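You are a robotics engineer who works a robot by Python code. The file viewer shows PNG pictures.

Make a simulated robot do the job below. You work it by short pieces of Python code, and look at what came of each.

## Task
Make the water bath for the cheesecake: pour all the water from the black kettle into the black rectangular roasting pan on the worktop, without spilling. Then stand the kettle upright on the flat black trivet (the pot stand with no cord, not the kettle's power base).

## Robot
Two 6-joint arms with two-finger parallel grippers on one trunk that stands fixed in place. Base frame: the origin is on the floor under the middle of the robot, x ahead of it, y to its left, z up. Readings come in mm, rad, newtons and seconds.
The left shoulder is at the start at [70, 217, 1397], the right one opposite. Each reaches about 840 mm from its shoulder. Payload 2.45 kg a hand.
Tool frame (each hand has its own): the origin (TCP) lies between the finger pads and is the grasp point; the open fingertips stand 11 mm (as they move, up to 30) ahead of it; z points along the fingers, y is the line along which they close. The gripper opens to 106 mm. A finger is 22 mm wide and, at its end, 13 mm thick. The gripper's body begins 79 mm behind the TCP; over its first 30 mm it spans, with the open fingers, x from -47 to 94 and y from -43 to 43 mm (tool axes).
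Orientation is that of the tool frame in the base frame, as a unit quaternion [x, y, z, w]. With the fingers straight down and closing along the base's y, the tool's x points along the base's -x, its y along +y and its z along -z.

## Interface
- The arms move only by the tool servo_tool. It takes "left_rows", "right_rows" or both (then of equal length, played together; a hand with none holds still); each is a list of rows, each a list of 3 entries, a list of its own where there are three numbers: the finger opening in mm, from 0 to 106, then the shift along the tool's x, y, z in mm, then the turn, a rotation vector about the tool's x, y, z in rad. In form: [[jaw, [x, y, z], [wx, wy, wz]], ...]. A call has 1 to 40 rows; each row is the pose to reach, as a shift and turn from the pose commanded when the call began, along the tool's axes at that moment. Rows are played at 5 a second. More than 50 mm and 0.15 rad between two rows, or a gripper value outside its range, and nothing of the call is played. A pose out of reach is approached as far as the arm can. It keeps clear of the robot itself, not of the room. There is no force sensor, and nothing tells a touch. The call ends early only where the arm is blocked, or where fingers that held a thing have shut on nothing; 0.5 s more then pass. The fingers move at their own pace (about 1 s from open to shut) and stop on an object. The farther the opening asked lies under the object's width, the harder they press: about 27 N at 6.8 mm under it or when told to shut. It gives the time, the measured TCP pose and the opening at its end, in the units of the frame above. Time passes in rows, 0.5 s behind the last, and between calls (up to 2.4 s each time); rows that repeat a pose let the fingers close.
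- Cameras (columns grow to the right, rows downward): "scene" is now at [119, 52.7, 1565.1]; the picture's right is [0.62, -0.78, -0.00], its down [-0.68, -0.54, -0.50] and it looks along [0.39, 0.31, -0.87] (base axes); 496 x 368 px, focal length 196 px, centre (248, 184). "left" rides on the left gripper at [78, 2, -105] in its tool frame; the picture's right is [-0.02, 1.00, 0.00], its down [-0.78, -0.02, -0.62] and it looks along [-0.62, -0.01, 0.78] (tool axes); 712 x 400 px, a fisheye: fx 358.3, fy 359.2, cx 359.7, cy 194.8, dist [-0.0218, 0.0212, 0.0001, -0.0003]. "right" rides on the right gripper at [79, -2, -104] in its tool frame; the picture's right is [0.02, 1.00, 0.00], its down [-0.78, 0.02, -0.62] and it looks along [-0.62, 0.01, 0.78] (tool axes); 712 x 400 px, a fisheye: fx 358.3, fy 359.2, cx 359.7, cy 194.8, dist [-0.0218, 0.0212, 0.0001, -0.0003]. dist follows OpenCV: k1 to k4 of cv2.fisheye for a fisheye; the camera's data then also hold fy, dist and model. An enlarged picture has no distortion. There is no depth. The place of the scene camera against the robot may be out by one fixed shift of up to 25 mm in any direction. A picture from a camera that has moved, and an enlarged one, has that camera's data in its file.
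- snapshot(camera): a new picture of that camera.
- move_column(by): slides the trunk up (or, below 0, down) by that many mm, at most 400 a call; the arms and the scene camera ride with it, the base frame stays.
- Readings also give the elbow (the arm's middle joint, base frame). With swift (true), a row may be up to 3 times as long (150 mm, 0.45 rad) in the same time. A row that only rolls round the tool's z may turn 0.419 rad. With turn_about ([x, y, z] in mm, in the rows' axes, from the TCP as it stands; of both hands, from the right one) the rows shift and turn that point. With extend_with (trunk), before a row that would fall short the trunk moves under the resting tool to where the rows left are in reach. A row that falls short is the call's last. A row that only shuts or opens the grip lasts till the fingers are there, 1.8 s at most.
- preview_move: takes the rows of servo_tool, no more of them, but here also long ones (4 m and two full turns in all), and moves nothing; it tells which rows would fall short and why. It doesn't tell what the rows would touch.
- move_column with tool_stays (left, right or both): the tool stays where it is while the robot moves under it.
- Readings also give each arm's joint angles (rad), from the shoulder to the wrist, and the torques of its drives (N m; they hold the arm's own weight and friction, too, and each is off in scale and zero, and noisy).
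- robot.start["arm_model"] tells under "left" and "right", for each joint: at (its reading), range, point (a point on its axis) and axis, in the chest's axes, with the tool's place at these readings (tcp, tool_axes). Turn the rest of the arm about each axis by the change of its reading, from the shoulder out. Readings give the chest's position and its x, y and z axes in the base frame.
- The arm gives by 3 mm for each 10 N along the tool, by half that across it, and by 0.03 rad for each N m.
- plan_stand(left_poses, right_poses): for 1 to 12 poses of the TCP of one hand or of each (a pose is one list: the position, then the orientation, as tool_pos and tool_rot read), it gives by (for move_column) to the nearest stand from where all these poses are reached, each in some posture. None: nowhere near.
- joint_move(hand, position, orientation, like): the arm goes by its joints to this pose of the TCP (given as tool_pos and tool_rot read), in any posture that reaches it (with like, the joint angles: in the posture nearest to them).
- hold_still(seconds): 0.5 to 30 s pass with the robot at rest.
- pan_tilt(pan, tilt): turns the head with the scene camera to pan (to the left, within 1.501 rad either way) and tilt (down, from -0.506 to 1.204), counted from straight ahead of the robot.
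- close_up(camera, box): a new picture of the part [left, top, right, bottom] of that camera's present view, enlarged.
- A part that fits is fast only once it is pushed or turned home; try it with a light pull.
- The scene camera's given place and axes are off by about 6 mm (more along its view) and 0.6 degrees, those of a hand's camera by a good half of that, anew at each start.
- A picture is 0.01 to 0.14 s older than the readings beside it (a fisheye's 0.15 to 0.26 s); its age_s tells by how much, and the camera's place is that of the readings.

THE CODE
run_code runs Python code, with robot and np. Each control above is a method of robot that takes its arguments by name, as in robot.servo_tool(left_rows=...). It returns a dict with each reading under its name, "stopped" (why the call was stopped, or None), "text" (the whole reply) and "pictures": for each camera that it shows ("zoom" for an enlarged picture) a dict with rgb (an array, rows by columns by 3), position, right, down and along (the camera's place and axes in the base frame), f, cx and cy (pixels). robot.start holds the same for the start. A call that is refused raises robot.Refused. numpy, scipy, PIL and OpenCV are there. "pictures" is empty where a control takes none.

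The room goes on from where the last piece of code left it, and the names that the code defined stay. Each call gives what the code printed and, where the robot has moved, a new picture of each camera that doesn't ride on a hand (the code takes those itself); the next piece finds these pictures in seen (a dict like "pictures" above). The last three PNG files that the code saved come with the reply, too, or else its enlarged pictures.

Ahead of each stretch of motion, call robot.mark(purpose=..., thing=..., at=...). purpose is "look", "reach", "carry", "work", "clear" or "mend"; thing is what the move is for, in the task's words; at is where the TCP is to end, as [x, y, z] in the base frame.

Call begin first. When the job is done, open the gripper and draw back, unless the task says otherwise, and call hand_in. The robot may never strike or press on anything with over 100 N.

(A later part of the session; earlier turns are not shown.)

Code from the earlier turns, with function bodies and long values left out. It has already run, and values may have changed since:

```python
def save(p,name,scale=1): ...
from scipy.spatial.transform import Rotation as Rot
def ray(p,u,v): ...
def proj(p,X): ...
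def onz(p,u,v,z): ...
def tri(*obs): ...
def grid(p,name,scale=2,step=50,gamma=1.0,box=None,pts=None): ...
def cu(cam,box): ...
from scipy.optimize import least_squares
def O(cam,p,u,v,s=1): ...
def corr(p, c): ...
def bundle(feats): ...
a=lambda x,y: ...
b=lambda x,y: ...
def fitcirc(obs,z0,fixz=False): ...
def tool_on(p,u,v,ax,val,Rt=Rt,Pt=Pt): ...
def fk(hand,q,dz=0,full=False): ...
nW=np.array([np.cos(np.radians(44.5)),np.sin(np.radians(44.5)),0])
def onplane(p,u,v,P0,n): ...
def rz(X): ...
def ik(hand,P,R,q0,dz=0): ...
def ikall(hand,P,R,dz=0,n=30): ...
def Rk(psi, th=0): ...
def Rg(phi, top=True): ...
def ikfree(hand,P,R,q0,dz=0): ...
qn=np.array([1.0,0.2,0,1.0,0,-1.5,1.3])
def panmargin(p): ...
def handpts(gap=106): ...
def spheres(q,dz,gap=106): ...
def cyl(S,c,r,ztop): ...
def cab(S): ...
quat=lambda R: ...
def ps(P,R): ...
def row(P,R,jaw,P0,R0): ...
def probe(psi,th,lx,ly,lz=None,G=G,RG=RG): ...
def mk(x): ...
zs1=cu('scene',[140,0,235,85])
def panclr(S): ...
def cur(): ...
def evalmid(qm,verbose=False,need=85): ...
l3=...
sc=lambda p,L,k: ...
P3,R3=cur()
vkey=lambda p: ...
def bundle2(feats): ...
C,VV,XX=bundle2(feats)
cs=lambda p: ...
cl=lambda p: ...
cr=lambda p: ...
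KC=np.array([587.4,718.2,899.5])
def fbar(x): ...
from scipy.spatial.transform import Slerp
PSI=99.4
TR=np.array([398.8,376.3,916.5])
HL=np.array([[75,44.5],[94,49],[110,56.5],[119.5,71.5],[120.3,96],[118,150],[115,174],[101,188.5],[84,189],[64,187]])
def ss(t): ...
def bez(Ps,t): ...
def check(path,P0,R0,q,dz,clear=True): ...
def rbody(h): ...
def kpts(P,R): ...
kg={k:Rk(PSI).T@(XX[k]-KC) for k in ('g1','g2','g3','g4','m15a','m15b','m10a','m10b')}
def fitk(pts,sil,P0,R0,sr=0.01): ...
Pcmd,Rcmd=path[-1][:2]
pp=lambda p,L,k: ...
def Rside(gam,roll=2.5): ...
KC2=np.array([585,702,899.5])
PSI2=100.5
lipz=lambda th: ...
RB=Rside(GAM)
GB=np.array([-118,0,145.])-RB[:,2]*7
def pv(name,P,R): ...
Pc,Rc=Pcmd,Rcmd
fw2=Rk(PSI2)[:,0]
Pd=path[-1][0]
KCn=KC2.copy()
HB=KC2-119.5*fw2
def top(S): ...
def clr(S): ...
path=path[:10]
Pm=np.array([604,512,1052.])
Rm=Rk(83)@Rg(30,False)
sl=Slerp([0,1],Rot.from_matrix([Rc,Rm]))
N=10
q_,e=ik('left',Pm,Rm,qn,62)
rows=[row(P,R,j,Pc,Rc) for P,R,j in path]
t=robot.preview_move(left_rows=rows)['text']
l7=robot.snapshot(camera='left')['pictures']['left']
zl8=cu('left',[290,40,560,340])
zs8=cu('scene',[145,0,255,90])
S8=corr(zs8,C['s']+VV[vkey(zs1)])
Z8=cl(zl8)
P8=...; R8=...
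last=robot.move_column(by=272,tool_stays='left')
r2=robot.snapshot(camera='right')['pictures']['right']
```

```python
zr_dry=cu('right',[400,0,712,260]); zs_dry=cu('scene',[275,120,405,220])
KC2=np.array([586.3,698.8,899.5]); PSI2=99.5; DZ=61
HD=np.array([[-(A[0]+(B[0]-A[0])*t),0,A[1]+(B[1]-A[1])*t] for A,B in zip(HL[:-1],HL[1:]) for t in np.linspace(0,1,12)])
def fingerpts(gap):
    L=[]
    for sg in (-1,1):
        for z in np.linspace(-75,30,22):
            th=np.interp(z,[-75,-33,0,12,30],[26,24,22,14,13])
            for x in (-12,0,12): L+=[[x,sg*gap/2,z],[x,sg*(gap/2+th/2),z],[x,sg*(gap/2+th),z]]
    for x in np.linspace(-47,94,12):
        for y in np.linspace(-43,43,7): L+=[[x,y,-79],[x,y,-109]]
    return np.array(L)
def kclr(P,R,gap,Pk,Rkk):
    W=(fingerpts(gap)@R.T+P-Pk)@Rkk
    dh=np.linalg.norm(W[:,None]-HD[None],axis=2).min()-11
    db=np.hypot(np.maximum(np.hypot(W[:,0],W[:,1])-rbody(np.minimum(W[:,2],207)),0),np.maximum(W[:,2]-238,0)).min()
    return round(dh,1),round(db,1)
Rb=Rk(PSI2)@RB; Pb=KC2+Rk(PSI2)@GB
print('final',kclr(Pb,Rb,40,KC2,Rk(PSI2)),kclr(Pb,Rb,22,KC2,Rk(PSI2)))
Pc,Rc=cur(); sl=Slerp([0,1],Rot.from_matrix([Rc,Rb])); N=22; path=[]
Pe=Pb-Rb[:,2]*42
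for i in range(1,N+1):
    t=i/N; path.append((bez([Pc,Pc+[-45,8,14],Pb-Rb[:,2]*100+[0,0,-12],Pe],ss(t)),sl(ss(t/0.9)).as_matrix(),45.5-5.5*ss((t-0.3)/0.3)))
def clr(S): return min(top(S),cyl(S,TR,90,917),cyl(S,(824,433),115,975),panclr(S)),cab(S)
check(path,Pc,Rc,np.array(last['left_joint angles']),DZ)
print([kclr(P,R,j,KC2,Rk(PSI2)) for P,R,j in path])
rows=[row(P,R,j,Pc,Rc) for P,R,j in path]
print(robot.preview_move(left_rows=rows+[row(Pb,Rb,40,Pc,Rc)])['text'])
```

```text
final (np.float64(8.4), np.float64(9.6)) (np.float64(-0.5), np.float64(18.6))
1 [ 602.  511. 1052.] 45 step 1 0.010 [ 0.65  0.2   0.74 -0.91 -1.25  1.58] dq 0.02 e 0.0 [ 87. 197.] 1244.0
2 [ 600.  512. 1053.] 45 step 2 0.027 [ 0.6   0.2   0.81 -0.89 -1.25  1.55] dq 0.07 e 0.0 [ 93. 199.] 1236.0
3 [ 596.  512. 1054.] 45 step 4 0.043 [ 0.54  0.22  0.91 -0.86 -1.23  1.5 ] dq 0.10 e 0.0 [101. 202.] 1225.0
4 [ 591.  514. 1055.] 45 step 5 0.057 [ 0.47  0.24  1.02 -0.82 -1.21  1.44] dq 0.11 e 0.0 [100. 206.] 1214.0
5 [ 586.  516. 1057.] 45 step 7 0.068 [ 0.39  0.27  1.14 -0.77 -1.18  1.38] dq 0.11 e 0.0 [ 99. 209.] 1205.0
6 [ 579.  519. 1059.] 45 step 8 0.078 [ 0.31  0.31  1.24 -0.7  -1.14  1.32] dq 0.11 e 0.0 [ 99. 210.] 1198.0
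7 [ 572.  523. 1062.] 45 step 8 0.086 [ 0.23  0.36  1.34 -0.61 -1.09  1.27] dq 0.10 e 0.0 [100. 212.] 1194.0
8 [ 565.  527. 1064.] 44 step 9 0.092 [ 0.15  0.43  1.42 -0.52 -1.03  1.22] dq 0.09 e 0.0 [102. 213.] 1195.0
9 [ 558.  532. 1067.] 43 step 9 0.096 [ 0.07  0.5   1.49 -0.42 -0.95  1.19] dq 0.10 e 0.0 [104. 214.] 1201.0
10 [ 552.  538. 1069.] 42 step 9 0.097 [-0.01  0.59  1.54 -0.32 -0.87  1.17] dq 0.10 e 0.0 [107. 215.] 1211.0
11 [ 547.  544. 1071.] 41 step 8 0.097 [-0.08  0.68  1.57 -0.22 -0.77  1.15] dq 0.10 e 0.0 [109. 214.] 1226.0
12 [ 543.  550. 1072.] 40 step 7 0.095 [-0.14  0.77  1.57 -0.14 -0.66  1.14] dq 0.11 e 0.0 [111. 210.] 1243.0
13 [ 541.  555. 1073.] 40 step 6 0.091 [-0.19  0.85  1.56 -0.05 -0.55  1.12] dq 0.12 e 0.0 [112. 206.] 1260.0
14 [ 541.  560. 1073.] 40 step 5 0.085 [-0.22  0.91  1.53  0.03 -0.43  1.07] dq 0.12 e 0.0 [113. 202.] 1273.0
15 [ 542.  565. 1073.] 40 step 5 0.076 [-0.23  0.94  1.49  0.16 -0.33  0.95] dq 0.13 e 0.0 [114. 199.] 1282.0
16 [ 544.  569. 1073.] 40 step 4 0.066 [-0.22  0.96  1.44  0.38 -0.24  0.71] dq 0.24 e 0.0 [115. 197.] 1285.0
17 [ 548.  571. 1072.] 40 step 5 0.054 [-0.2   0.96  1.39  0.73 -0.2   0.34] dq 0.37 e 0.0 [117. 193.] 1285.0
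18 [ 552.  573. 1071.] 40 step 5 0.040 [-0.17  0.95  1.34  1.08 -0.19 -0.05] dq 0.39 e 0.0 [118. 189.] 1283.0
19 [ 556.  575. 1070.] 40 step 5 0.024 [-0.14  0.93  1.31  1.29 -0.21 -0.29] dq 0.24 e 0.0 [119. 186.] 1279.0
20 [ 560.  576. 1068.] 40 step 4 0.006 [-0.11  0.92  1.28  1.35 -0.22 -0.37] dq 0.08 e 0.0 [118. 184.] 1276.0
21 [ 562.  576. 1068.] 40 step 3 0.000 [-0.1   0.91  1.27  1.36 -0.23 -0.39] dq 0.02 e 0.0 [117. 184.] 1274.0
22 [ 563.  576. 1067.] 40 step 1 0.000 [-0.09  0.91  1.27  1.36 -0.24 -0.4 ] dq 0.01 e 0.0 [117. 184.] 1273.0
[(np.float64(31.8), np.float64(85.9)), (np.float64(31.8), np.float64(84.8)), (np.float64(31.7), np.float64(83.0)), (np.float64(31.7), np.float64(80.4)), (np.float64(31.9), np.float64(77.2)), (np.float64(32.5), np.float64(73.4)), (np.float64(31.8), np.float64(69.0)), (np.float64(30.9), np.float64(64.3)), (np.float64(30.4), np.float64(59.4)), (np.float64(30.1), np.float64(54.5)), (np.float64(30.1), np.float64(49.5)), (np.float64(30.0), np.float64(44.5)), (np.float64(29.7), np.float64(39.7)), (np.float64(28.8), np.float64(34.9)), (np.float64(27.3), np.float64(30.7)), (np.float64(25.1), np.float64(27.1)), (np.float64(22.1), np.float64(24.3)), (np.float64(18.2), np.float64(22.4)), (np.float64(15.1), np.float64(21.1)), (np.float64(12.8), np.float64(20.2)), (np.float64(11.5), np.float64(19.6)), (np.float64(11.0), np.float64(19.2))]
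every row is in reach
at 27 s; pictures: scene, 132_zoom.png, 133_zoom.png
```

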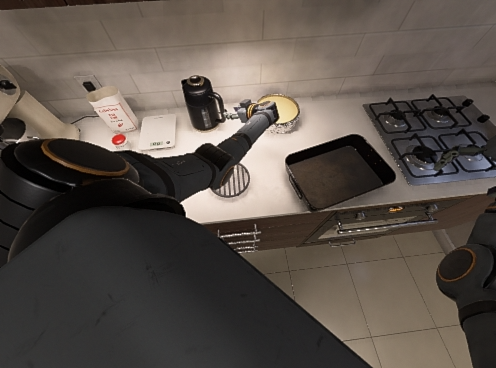

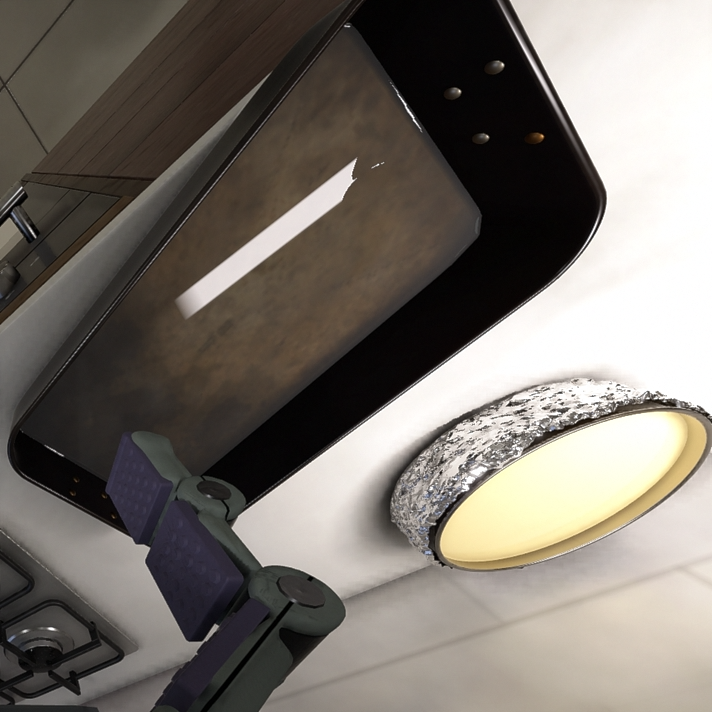

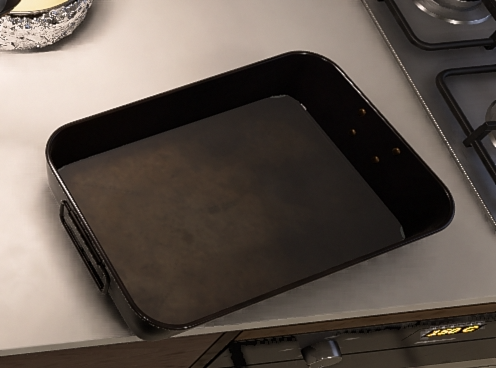

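```python
GAM=32; RB=Rside(GAM); GB=np.array([-118,0,145.])-RB[:,2]*7
Rb=Rk(PSI2)@RB; Pb=KC2+Rk(PSI2)@GB
sl=Slerp([0,1],Rot.from_matrix([Rc,Rb])); N=22; path=[]
Pe=Pb-Rb[:,2]*42
for i in range(1,N+1):
    t=i/N; u=ss(t/0.95)
    R=sl(u).as_matrix()@Rot.from_euler('Y',8*np.sin(np.pi*ss(t)**1.8),degrees=True).as_matrix()
    path.append((bez([Pc,Pc+[-45,8,14],Pb-Rb[:,2]*100+[0,0,-12],Pe],ss(t)),R,45.5-5.5*ss((t-0.3)/0.1)))
check(path,Pc,Rc,np.array(last['left_joint angles']),DZ)
kc=np.array([kclr(P,R,j,KC2,Rk(PSI2)) for P,R,j in path]); print(kc.T); assert kc.min()>9
rows=[row(P,R,j,Pc,Rc) for P,R,j in path]
t=robot.preview_move(left_rows=rows+[row(Pb,Rb,40,Pc,Rc)])['text']; print(t); assert 'every row' in t
robot.mark(purpose='reach',thing='black kettle',at=Pb.tolist())
last=robot.servo_tool(left_rows=rows); print(last['text'])
Pc,Rc=cur(); print(Pc-Pe,Rot.from_matrix(Rc.T@Rb).as_rotvec().round(4).tolist())
l9=robot.snapshot(camera='left')['pictures']['left']; grid(cl(l9),'a.png',1.6,50,0.55,pts=kpts(KC2,Rk(PSI2)))
zl9=cu('left',[240,10,560,320]); grid(cl(zl9),'b.png',1.5,50,0.5,pts=kpts(KC2,Rk(PSI2)))
zs9=cu('scene',[165,65,255,140]); grid(cs(zs9),'c.png',2.2,50,0.55,pts=kpts(KC2,Rk(PSI2)))
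```

```text
1 [ 602.  511. 1052.] 45 step 1 0.009 [ 0.65  0.2   0.74 -0.91 -1.25  1.58] dq 0.03 e 0.0 [ 87. 196.] 1244.0
2 [ 600.  512. 1053.] 45 step 2 0.025 [ 0.61  0.2   0.81 -0.89 -1.25  1.55] dq 0.07 e 0.0 [ 92. 198.] 1236.0
3 [ 596.  512. 1054.] 45 step 4 0.039 [ 0.55  0.22  0.9  -0.86 -1.24  1.5 ] dq 0.09 e 0.0 [101. 200.] 1226.0
4 [ 591.  514. 1056.] 45 step 5 0.052 [ 0.48  0.24  1.01 -0.81 -1.22  1.44] dq 0.11 e 0.0 [102. 202.] 1216.0
5 [ 586.  516. 1058.] 45 step 6 0.063 [ 0.41  0.27  1.12 -0.75 -1.2   1.37] dq 0.11 e 0.0 [102. 204.] 1207.0
6 [ 579.  519. 1060.] 45 step 7 0.073 [ 0.34  0.31  1.23 -0.67 -1.17  1.3 ] dq 0.11 e 0.0 [104. 204.] 1201.0
7 [ 572.  523. 1063.] 45 step 8 0.081 [ 0.26  0.36  1.33 -0.56 -1.14  1.23] dq 0.10 e 0.0 [107. 203.] 1197.0
8 [ 566.  527. 1065.] 41 step 9 0.087 [ 0.19  0.43  1.41 -0.44 -1.1   1.17] dq 0.12 e 0.0 [112. 200.] 1199.0
9 [ 559.  533. 1068.] 40 step 9 0.092 [ 0.12  0.51  1.48 -0.31 -1.06  1.11] dq 0.13 e 0.0 [117. 196.] 1204.0
10 [ 553.  538. 1071.] 40 step 9 0.095 [ 0.06  0.6   1.53 -0.17 -1.01  1.06] dq 0.14 e 0.0 [123. 190.] 1215.0
11 [ 549.  544. 1073.] 40 step 8 0.096 [ 0.    0.7   1.56 -0.02 -0.94  1.  ] dq 0.15 e 0.0 [129. 182.] 1230.0
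12 [ 545.  550. 1075.] 40 step 7 0.094 [-0.05  0.79  1.57  0.12 -0.87  0.94] dq 0.14 e 0.0 [133. 175.] 1247.0
13 [ 543.  556. 1077.] 40 step 6 0.090 [-0.09  0.87  1.56  0.25 -0.78  0.87] dq 0.13 e 0.0 [136. 168.] 1264.0
14 [ 543.  561. 1077.] 40 step 5 0.085 [-0.12  0.93  1.54  0.38 -0.69  0.78] dq 0.13 e 0.0 [138. 163.] 1278.0
15 [ 544.  565. 1077.] 40 step 5 0.079 [-0.14  0.97  1.51  0.5  -0.6   0.66] dq 0.12 e 0.0 [138. 159.] 1287.0
16 [ 546.  569. 1077.] 40 step 4 0.072 [-0.14  0.98  1.47  0.63 -0.51  0.52] dq 0.15 e 0.0 [137. 158.] 1292.0
17 [ 550.  572. 1076.] 40 step 5 0.065 [-0.14  0.99  1.42  0.77 -0.45  0.34] dq 0.17 e 0.0 [136. 159.] 1292.0
18 [ 554.  574. 1074.] 40 step 5 0.056 [-0.12  0.98  1.38  0.92 -0.39  0.15] dq 0.19 e 0.0 [134. 160.] 1289.0
19 [ 558.  575. 1073.] 40 step 4 0.044 [-0.1   0.96  1.33  1.07 -0.36 -0.04] dq 0.19 e 0.0 [132. 161.] 1286.0
20 [ 561.  576. 1072.] 40 step 4 0.030 [-0.08  0.94  1.3   1.18 -0.35 -0.18] dq 0.14 e 0.0 [130. 163.] 1282.0
21 [ 564.  577. 1071.] 40 step 3 0.015 [-0.07  0.93  1.28  1.22 -0.34 -0.24] dq 0.06 e 0.0 [129. 165.] 1279.0
22 [ 565.  577. 1070.] 40 step 1 0.005 [-0.07  0.93  1.28  1.23 -0.33 -0.26] dq 0.01 e 0.0 [128. 166.] 1278.0
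[[31.8 31.9 32.  32.1 32.6 31.9 30.5 28.9 28.1 27.9 27.9 27.8 27.3 26.3 24.6 22.3 19.8 17.2 14.9 12.2 10.7 10.3]
 [86.  84.9 83.3 80.9 77.8 74.2 70.  65.7 61.  55.8 50.5 45.1 39.8 34.7 30.1 26.1 23.2 21.2 20.2 19.8 18.6 18.2]]
every row is in reach
time: 31.4
left_tool_pos: [566.5, 578.3, 1070.7]
left_tool_rot: [-0.079, 0.872, 0.021, 0.483]
left_finger_gap: 40.2
left_joint angles: [-0.084, 0.941, 0.0, 1.29, 1.243, -0.326, -0.255]
left_joint torques: [8.2, 14.25, 0.46, 3.4, 0.28, 1.17, 0.1]
left_elbow: [87.2, 457.6, 1280.4]
right_tool_pos: [642.2, -215.8, 1214.1]
right_tool_rot: [0.0, 1.0, -0.001, -0.001]
right_finger_gap: 106.1
right_joint angles: [0.984, 0.0, 0.0, 1.035, 0.0, -2.019, 0.0]
right_joint torques: [16.42, 0.32, 0.6, 8.64, 0.06, 0.16, 0.0]
right_elbow: [332.1, -217.4, 1319.7]
left joints allow a turn about the tool's z of: [2.618, -3.316]
trunk travel left (down, up): [-932.0, 8.0]
chest position: [5.7, 1.5, 1458.7]
chest axes: [[1.0, 0.0, -0.0033], [0.0, 1.0, -0.0013], [0.0033, 0.0013, 1.0]]
head pan, tilt: [0.67, 1.047]
[1.9  1.62 0.26] [-0.0038, -0.0041, -0.0071]
at 31 s; pictures: scene, a.png, b.png, c.png
```

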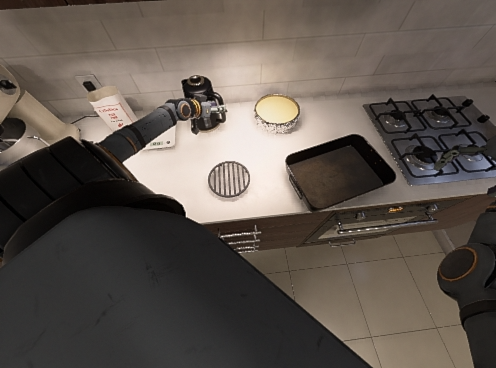

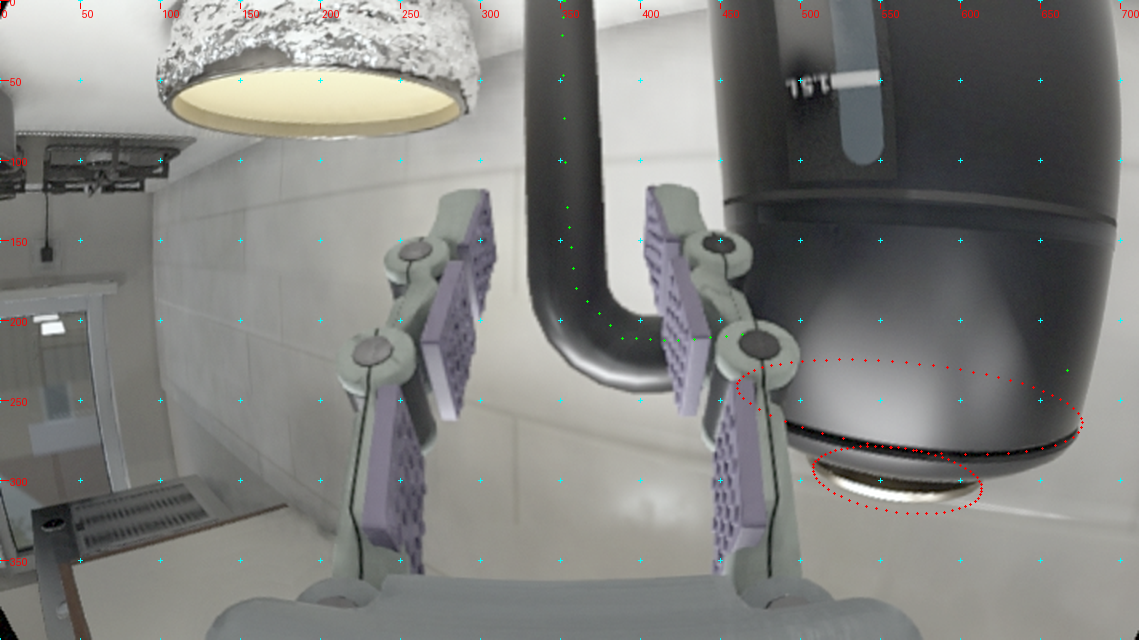

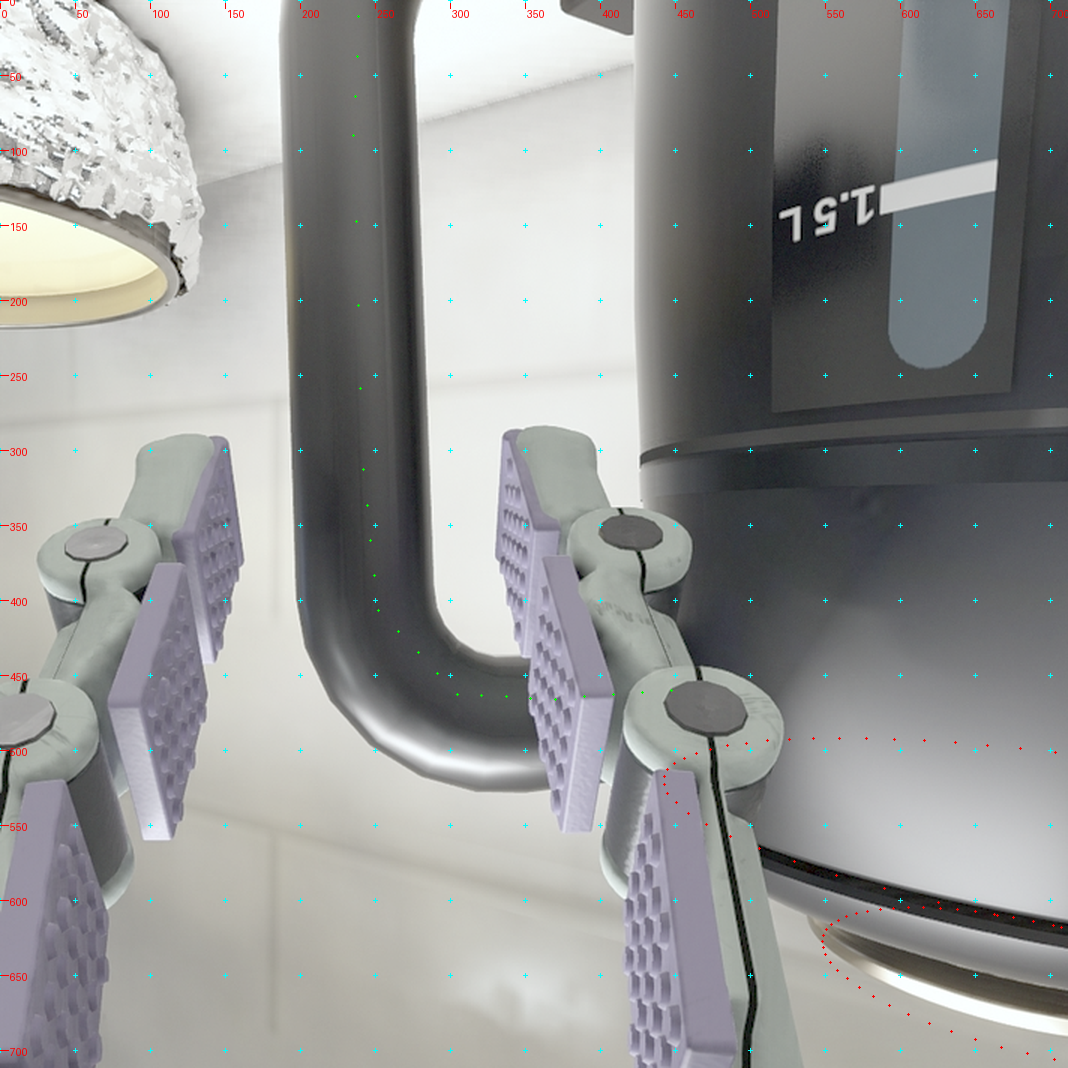

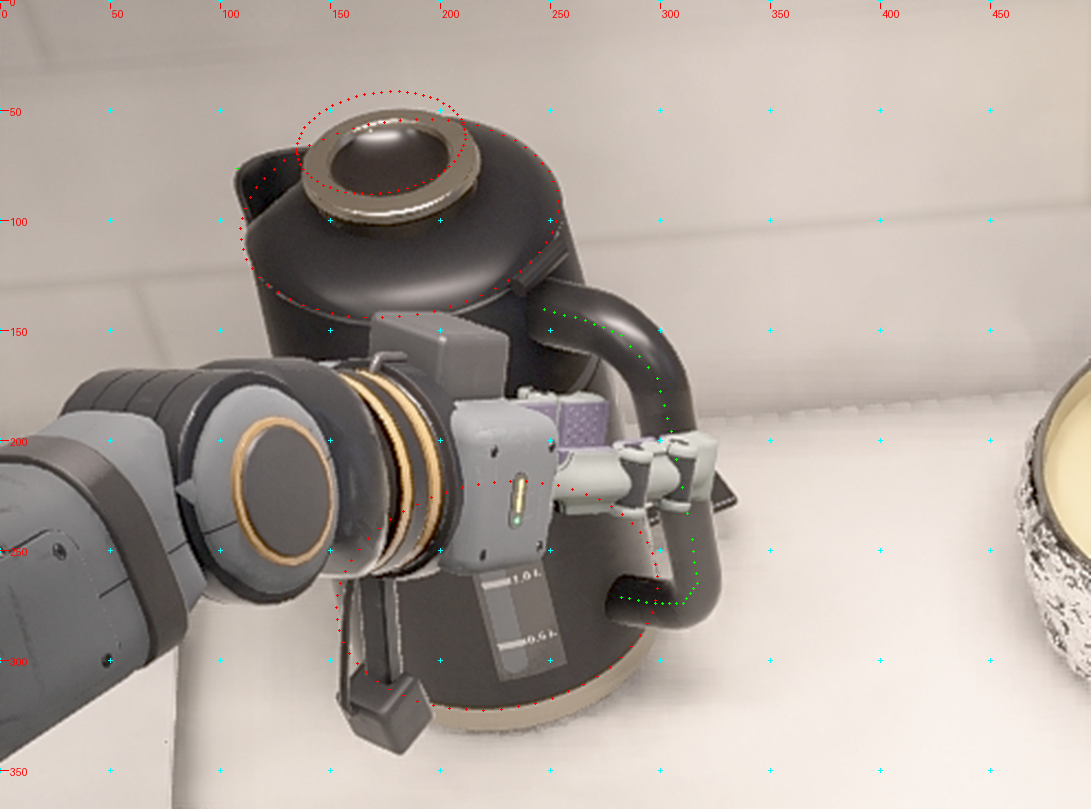

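```python
Z9=cl(zl9); Rk2=Rk(PSI2)
for L in ([(415,60),(424,300),(430,500),(434,585),(441,620),(456,642),(480,654),(525,657)],[(281,60),(289,300),(294,500),(303,630),(325,695),(372,752),(435,783),(510,792)]):
    print([(Rk2.T@(onplane(Z9,x/1.5,y/1.5,KC2,Rk2[:,1])-KC2))[[0,2]].round(1).tolist() for x,y in L])
print([tool_on(Z9,x/1.5,y/1.5,0,12.2,Rc,Pc) for x,y in [(96,543),(630,532)]])
print('tcp',Rk2.T@(Pc-KC2), 'to go',Rc.T@(Pb-Pc))
P9,R9=fitk(pp(Z9,[(996,175,'m15a'),(881,199,'m15b'),(772,412,'g2'),(1010,391,'g1')],1.5),sc(Z9,[(633,100),(640,440)],1.5)+sc(cl(l9),[(1108,30),(1119,200),(1100,350)],1.6),KC2,Rk2,0.005)
```

```text
[[-110.5, 84.2], [-108.2, 122.0], [-106.5, 155.0], [-105.5, 169.5], [-104.2, 175.5], [-101.5, 179.3], [-97.3, 181.3], [-89.5, 181.7]]
[[-132.3, 84.3], [-130.8, 122.2], [-129.8, 155.3], [-128.1, 177.7], [-124.2, 189.0], [-115.8, 199.0], [-104.6, 204.3], [-91.4, 205.7]]
[array([ 12.2 , -33.52,  -1.11]), array([12.2 , 32.68, -1.59])]
tcp [-115.58   39.42  171.2 ] to go [ 1.23 -1.13 40.36]
fit [-2.95  0.02  2.32] [-0.66  0.25 -0.84] res 1.7943313454663041
at 31 s; pictures: none, as the robot has not moved
```

```python
GB=np.array([-117.8,0,155.])-RB[:,2]*7; Pb=KC2+Rk2@GB
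robot.mark(purpose='reach',thing='black kettle',at=Pb.tolist())
sl=Slerp([0,1],Rot.from_matrix([Rc,Rb]))
path=[(Pc+(Pb-Pc)*u,sl(u).as_matrix(),40) for u in ss(np.arange(1,7)/6)]+[(Pb,Rb,40),(Pb,Rb,0),(Pb,Rb,0)]
print([kclr(P,R,j,KC2,Rk2) for P,R,j in path[:6]])
last=robot.servo_tool(left_rows=[row(P,R,j,Pc,Rc) for P,R,j in path]); print(last['text'])
Pc,Rc=cur(); Pg2,Rg2=Pc,Rc; tq0=np.array(last['left_joint torques'])
l10=robot.snapshot(camera='left')['pictures']['left']; grid(cl(l10),'a.png',1.6,50,0.55,pts=kpts(KC2,Rk2))
zl10=cu('left',[290,10,610,320]); grid(cl(zl10),'b.png',1.5,50,0.5,pts=kpts(KC2,Rk2))
zs10=cu('scene',[165,65,255,140]); grid(cs(zs10),'c.png',2.2,50,0.55,pts=kpts(KC2,Rk2))
```

```text
[(np.float64(9.6), np.float64(15.2)), (np.float64(8.8), np.float64(13.3)), (np.float64(7.5), np.float64(11.4)), (np.float64(6.2), np.float64(10.4)), (np.float64(5.0), np.float64(10.2)), (np.float64(4.7), np.float64(10.1))]
time: 34.4
left_tool_pos: [599.2, 582.7, 1058.2]
left_tool_rot: [-0.084, 0.87, 0.02, 0.486]
left_finger_gap: 22.0
left_joint angles: [0.126, 0.806, 0.0, 1.101, 1.279, -0.396, -0.48]
left_joint torques: [9.68, 13.48, 0.25, 4.93, 0.55, 1.12, 0.02]
left_elbow: [122.5, 433.7, 1258.4]
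right_tool_pos: [642.1, -215.5, 1214.2]
right_tool_rot: [0.0, 1.0, -0.001, -0.001]
right_finger_gap: 106.1
right_joint angles: [0.984, 0.0, 0.0, 1.037, 0.0, -2.019, 0.0]
right_joint torques: [16.3, 0.78, 0.16, 9.38, 0.24, 0.16, -0.1]
right_elbow: [332.1, -217.4, 1319.7]
left joints allow a turn about the tool's z of: [2.443, -3.491]
trunk travel left (down, up): [-932.0, 8.0]
chest position: [5.8, 1.8, 1458.7]
chest axes: [[1.0, 0.0, -0.0034], [0.0, 1.0, -0.0015], [0.0034, 0.0015, 1.0]]
head pan, tilt: [0.67, 1.047]
at 34 s; pictures: scene, a.png, b.png, c.png
```

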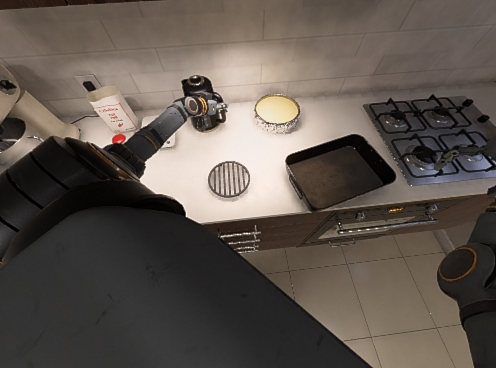

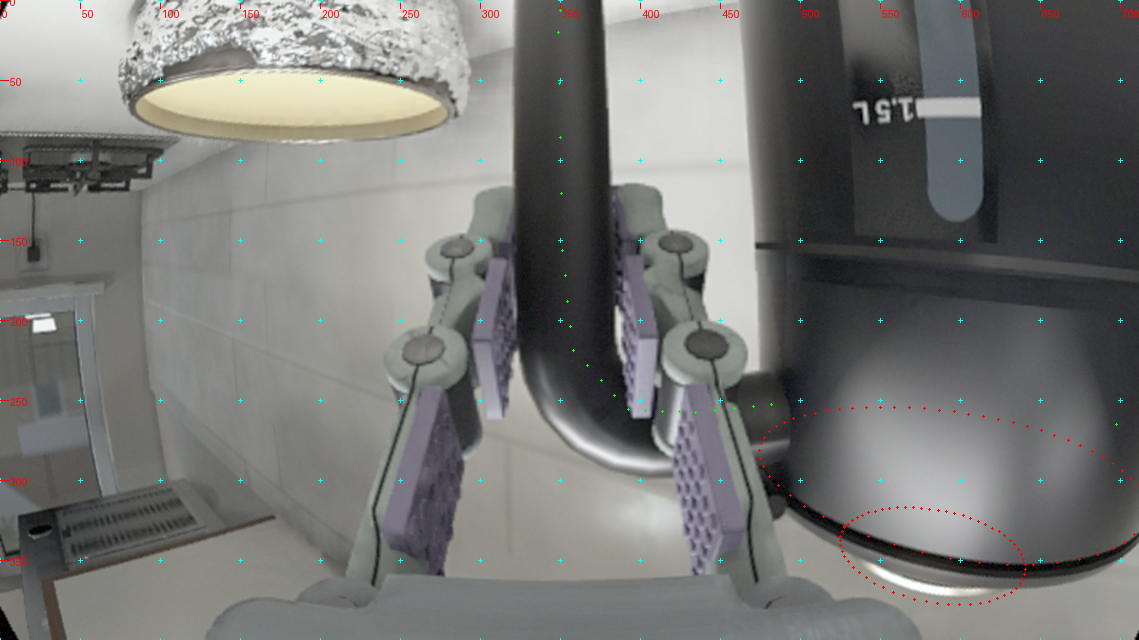

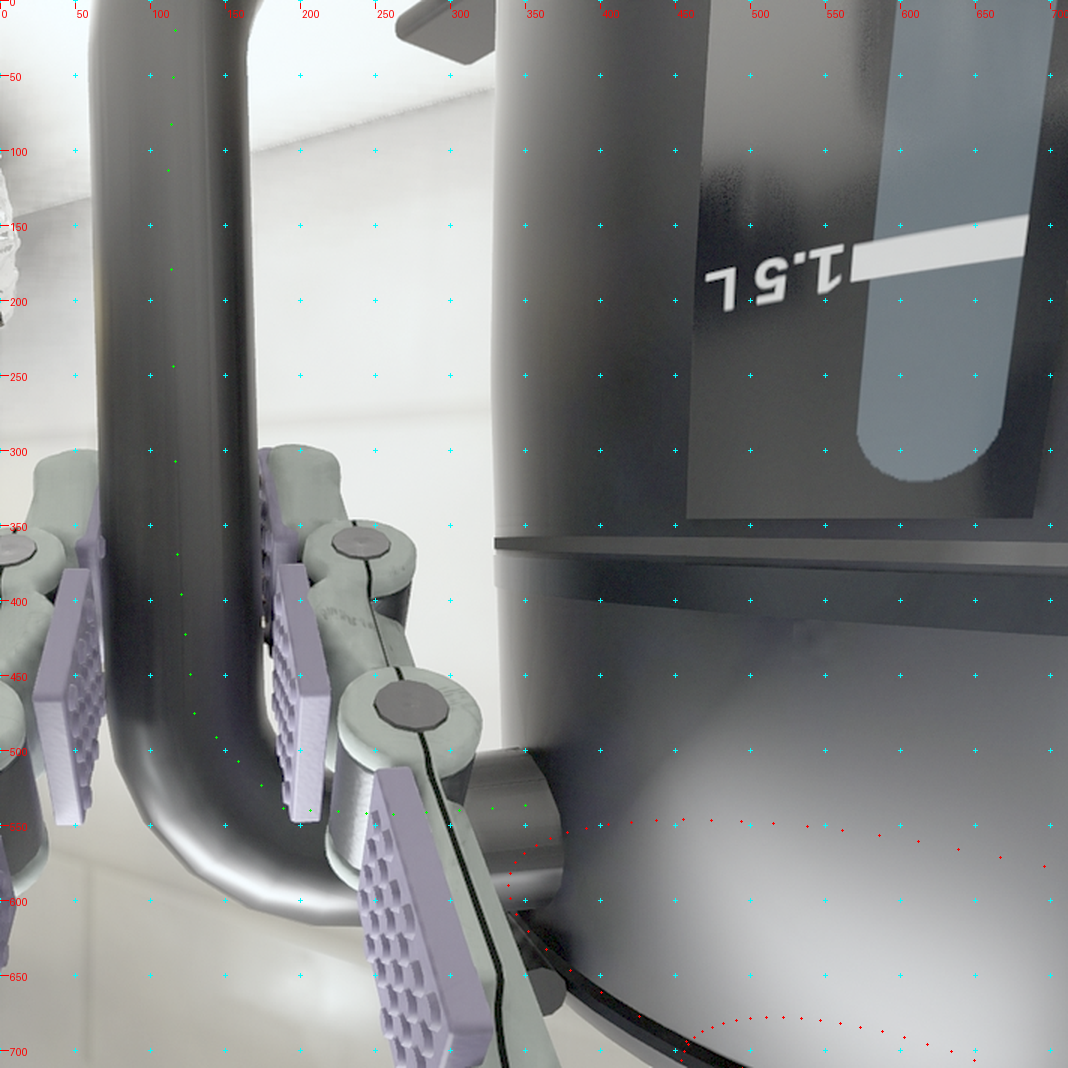

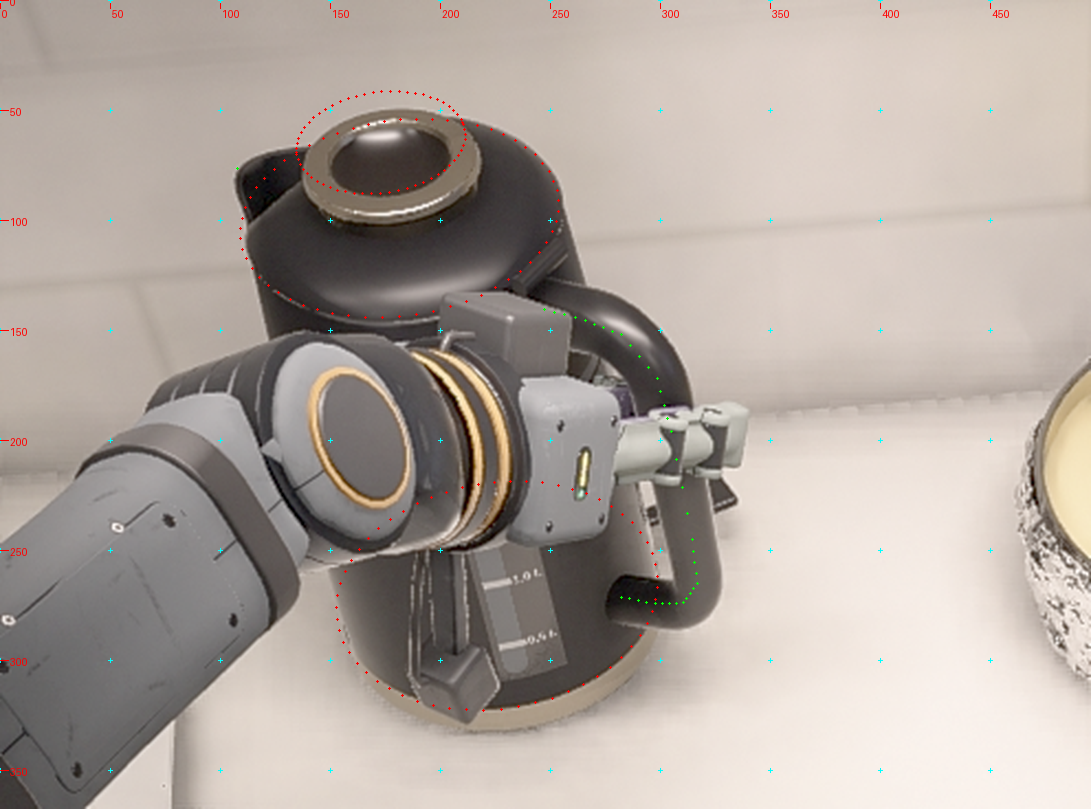

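```python
robot.mark(purpose='carry',thing='black kettle',at=[430,30,1220])
path=[(Pc+np.array([0,0,40*u]),Rc,0) for u in ss(np.arange(1,9)/8)]
last=robot.servo_tool(left_rows=[row(P,R,j,Pc,Rc) for P,R,j in path])
Pcmd,Rcmd=path[-1][:2]
print(last['text'])
Pc,Rc=cur(); print('dev',Pc-Pcmd,np.degrees(Rot.from_matrix(Rcmd.T@Rc).as_rotvec()))
l11=robot.snapshot(camera='left')['pictures']['left']; grid(cl(l11),'a.png',1.6,50,0.55)
zl11=cu('left',[290,10,610,320]); grid(cl(zl11),'b.png',1.5,50,0.5)
zs11=cu('scene',[165,65,255,140]); grid(cs(zs11),'c.png',2.2,50,0.55,pts=kpts(KC2+[0,0,40],Rk2))
```

```text
time: 37.0
left_tool_pos: [597.5, 582.7, 1098.4]
left_tool_rot: [-0.084, 0.869, 0.016, 0.487]
left_finger_gap: 25.7
left_joint angles: [0.049, 0.915, 0.0, 1.255, 1.18, -0.419, -0.236]
left_joint torques: [15.14, 21.07, 0.22, 7.93, -0.62, 3.88, -0.81]
left_elbow: [106.5, 452.6, 1279.2]
right_tool_pos: [643.4, -214.6, 1213.3]
right_tool_rot: [0.0, 1.0, -0.001, -0.002]
right_finger_gap: 106.1
right_joint angles: [0.981, 0.003, 0.0, 1.044, 0.002, -2.023, -0.002]
right_joint torques: [16.18, 1.32, 0.39, 8.58, 0.09, 0.12, -0.07]
right_elbow: [335.3, -215.8, 1318.2]
left joints allow a turn about the tool's z of: [2.793, -3.142]
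trunk travel left (down, up): [-932.0, 8.0]
chest position: [7.4, 5.0, 1458.3]
chest axes: [[1.0, 0.0, -0.005], [0.0, 1.0, -0.0033], [0.005, 0.0033, 1.0]]
head pan, tilt: [0.67, 1.047]
dev [-1.7  0.   0.2] [ 0.41 -0.12 -0.23]
at 37 s; pictures: scene, a.png, b.png, c.png
```

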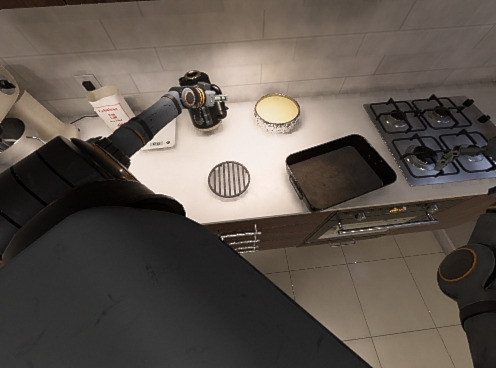

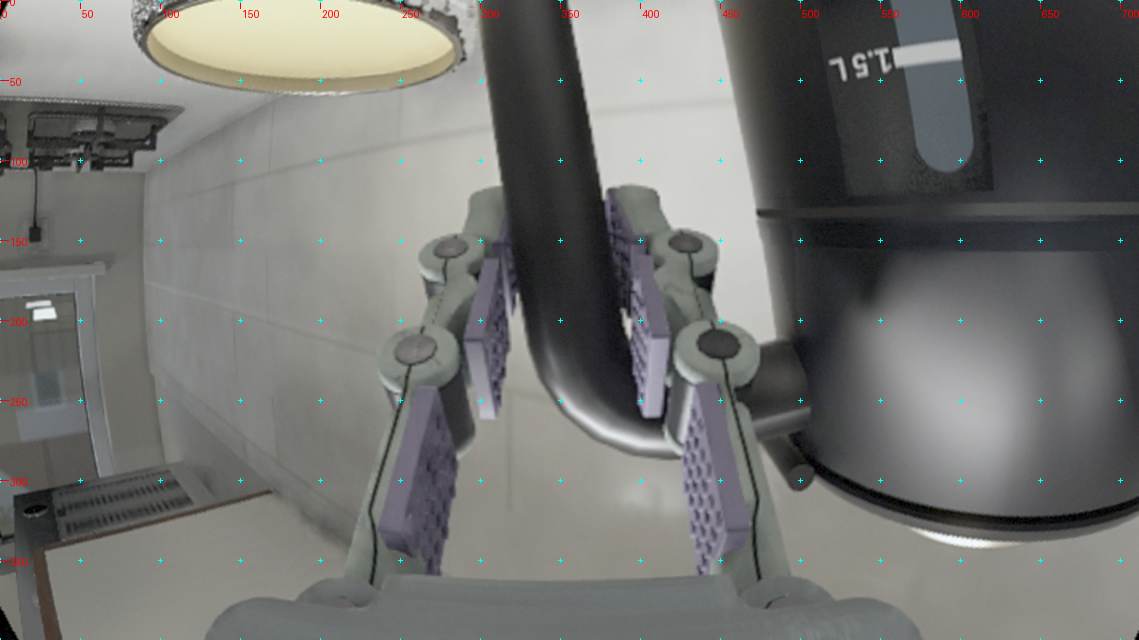

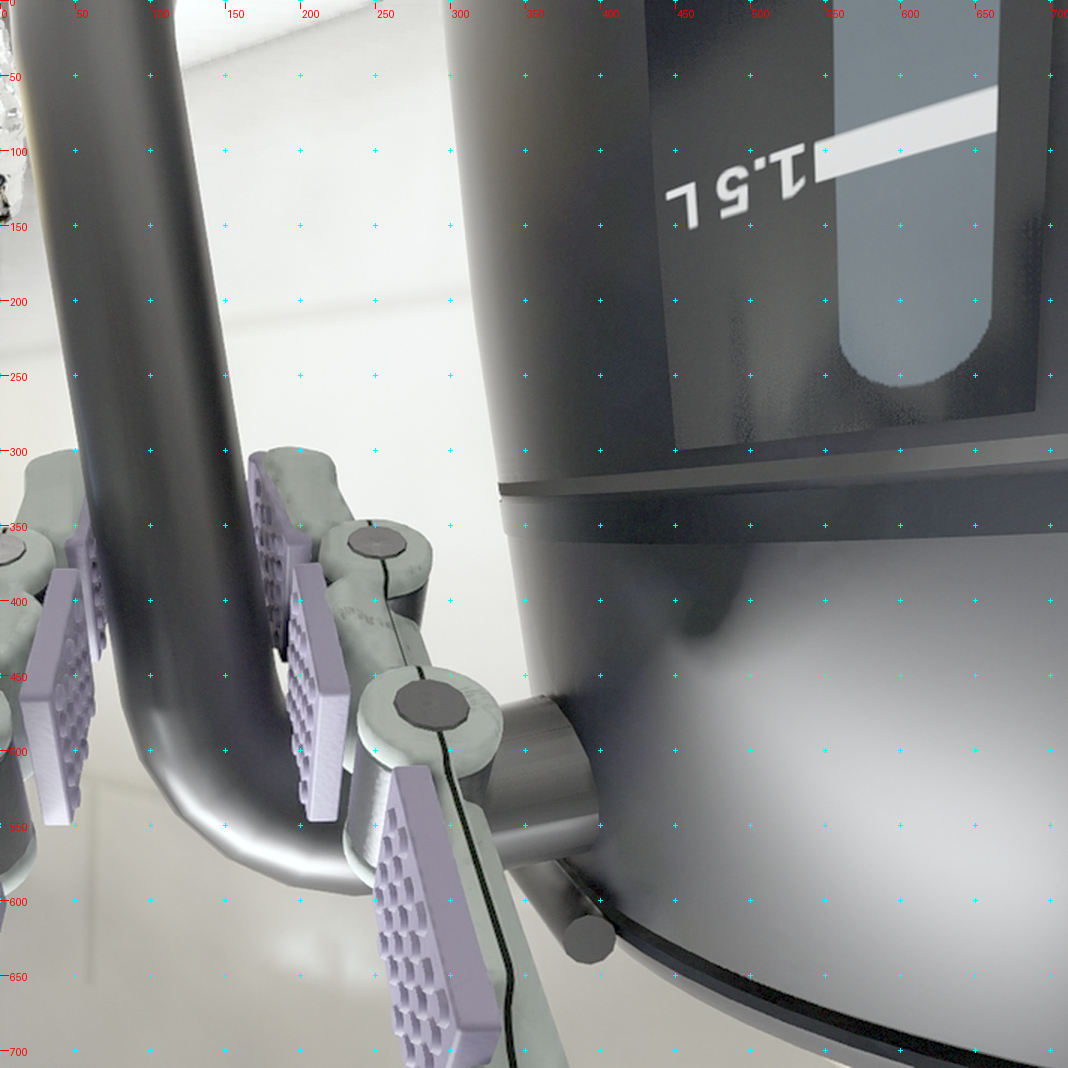

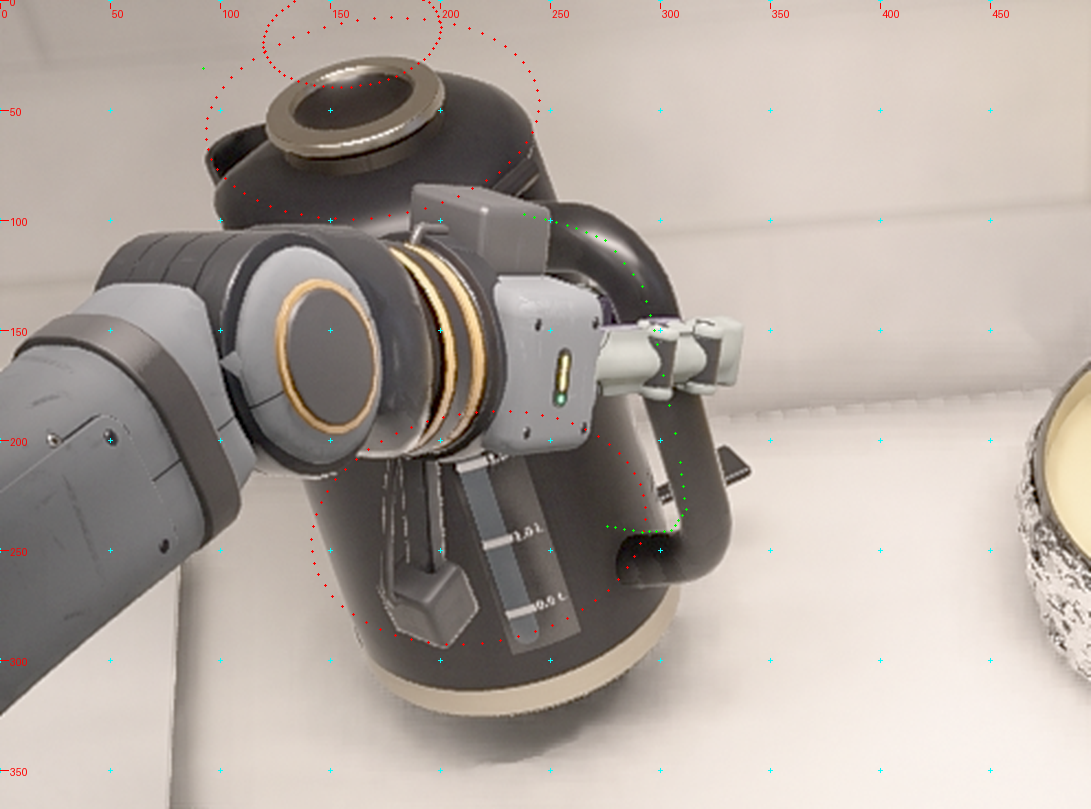

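```python
kg['h1']=Rk(PSI).T@(XX['h1']-KC)
Mcam=R3.T@np.stack([l3['right'],l3['down'],l3['along']],1); pcam=np.array([78,2.4,-104.9])
def tcam(p):   # hand picture with its camera in the tool frame
    q=dict(p); q['position']=pcam; q['right'],q['down'],q['along']=Mcam.T; return corr(q,C['l'])
T10=tcam(zl10); Pk0=Rg2.T@(KC2-Pg2); Rk0=Rg2.T@Rk2
ref=[(1027,236,'m15a'),(852,264,'m15b'),(686,518,'g2'),(1033,517,'g1'),(543,992,'h1')]
for x,y,k in ref:
    o,d=ray(T10,x/1.5,y/1.5); w=Pk0+Rk0@kg[k]; w2=o+d*((w-o)@d); print(k,np.linalg.norm(w-w2).round(1)); kg[k+'_']=Rk0.T@(w2-Pk0)
def sild(p,u,v,P,R,kind):
    o,d=ray(p,u,v); o=R.T@(o-P); d=R.T@d
    if kind=='b':
        Q=o+np.linspace(40,400,1500)[:,None]*d; return (np.hypot(Q[:,0],Q[:,1])-rbody(Q[:,2])).min()
    A=np.array([-121,0,84.]); e=np.array([3.2,0,71.]); n=np.cross(e,d); return abs((o-A)@n)/np.linalg.norm(n)-11
off={'b':[sild(T10,x/1.5,y/1.5,Pk0,Rk0,'b') for x,y in [(494,120),(493,500)]],'o':[sild(T10,x/1.5,y/1.5,Pk0,Rk0,'h') for x,y in [(90,100),(98,430)]],'i':[sild(T10,x/1.5,y/1.5,Pk0,Rk0,'h') for x,y in [(248,100),(257,430)]]}; print(off)
def inhand(z,pts,sil):
    T=tcam(z)
    def pose(x): D=Rot.from_rotvec(x[3:]).as_matrix(); return D@Pk0+x[:3],D@Rk0
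    def f(x):
        P,R=pose(x); out=[]
        for u,v,k in pts:
            o,d=ray(T,u/1.5,v/1.5); w=P+R@kg[k+'_']-o; out+=list(w-d*(w@d))
        for k,L in sil.items():
            for (u,v),o_ in zip(L,off[k]): out.append(sild(T,u/1.5,v/1.5,P,R,'b' if k=='b' else 'h')-o_)
        return out
    r=least_squares(f,np.zeros(6),x_scale=[1,1,1,.01,.01,.01]); P,R=pose(r.x)
    print('res %.2f'%np.abs(r.fun).max(),'slip yaw,pitch,roll',Rot.from_matrix(Rk0.T@R).as_euler('ZYX',degrees=True),'tcp in kettle',-R.T@P)
    return -R.T@P,R.T
G1,RG1=inhand(zl11,[(997,108,'m15a'),(815,163,'m15b'),(677,449,'g2'),(1035,410,'g1'),(590,940,'h1')],{'b':[(447,40),(495,450)],'o':[(14,40),(80,430)],'i':[(178,40),(237,430)]})
def kpose(P,R,G,RG): Rk_=R@RG.T; return P-Rk_@G,Rk_
Pk,Rkk=kpose(Pc,Rc,G1,RG1); print(Pk,Rot.from_matrix(Rkk).as_euler('ZYX',degrees=True))
an=np.linspace(0,2*np.pi,36); BOT=np.stack([73*np.cos(an),73*np.sin(an),0*an],1); print('lowest',(BOT@Rkk.T+Pk)[:,2].min())
grid(cs(zs11),'c.png',2.2,50,0.55,pts=kpts(Pk,Rkk))
```

```text
m15a 2.1
m15b 2.0
g2 1.7
g1 2.0
h1 1.1
{'b': [np.float64(1.7071334603549104), np.float64(2.5562899463983513)], 'o': [np.float64(0.016905505458876036), np.float64(0.409911303800758)], 'i': [np.float64(-0.05683870016454762), np.float64(0.5878193307681183)]}
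res 0.35 slip yaw,pitch,roll [3.17 7.41 2.91] tcp in kettle [-117.03    6.78  159.93]
[576.19 674.4  923.87] [102.44   7.83   2.8 ]
lowest 913.3202003973876
at 37 s; pictures: c.png
```

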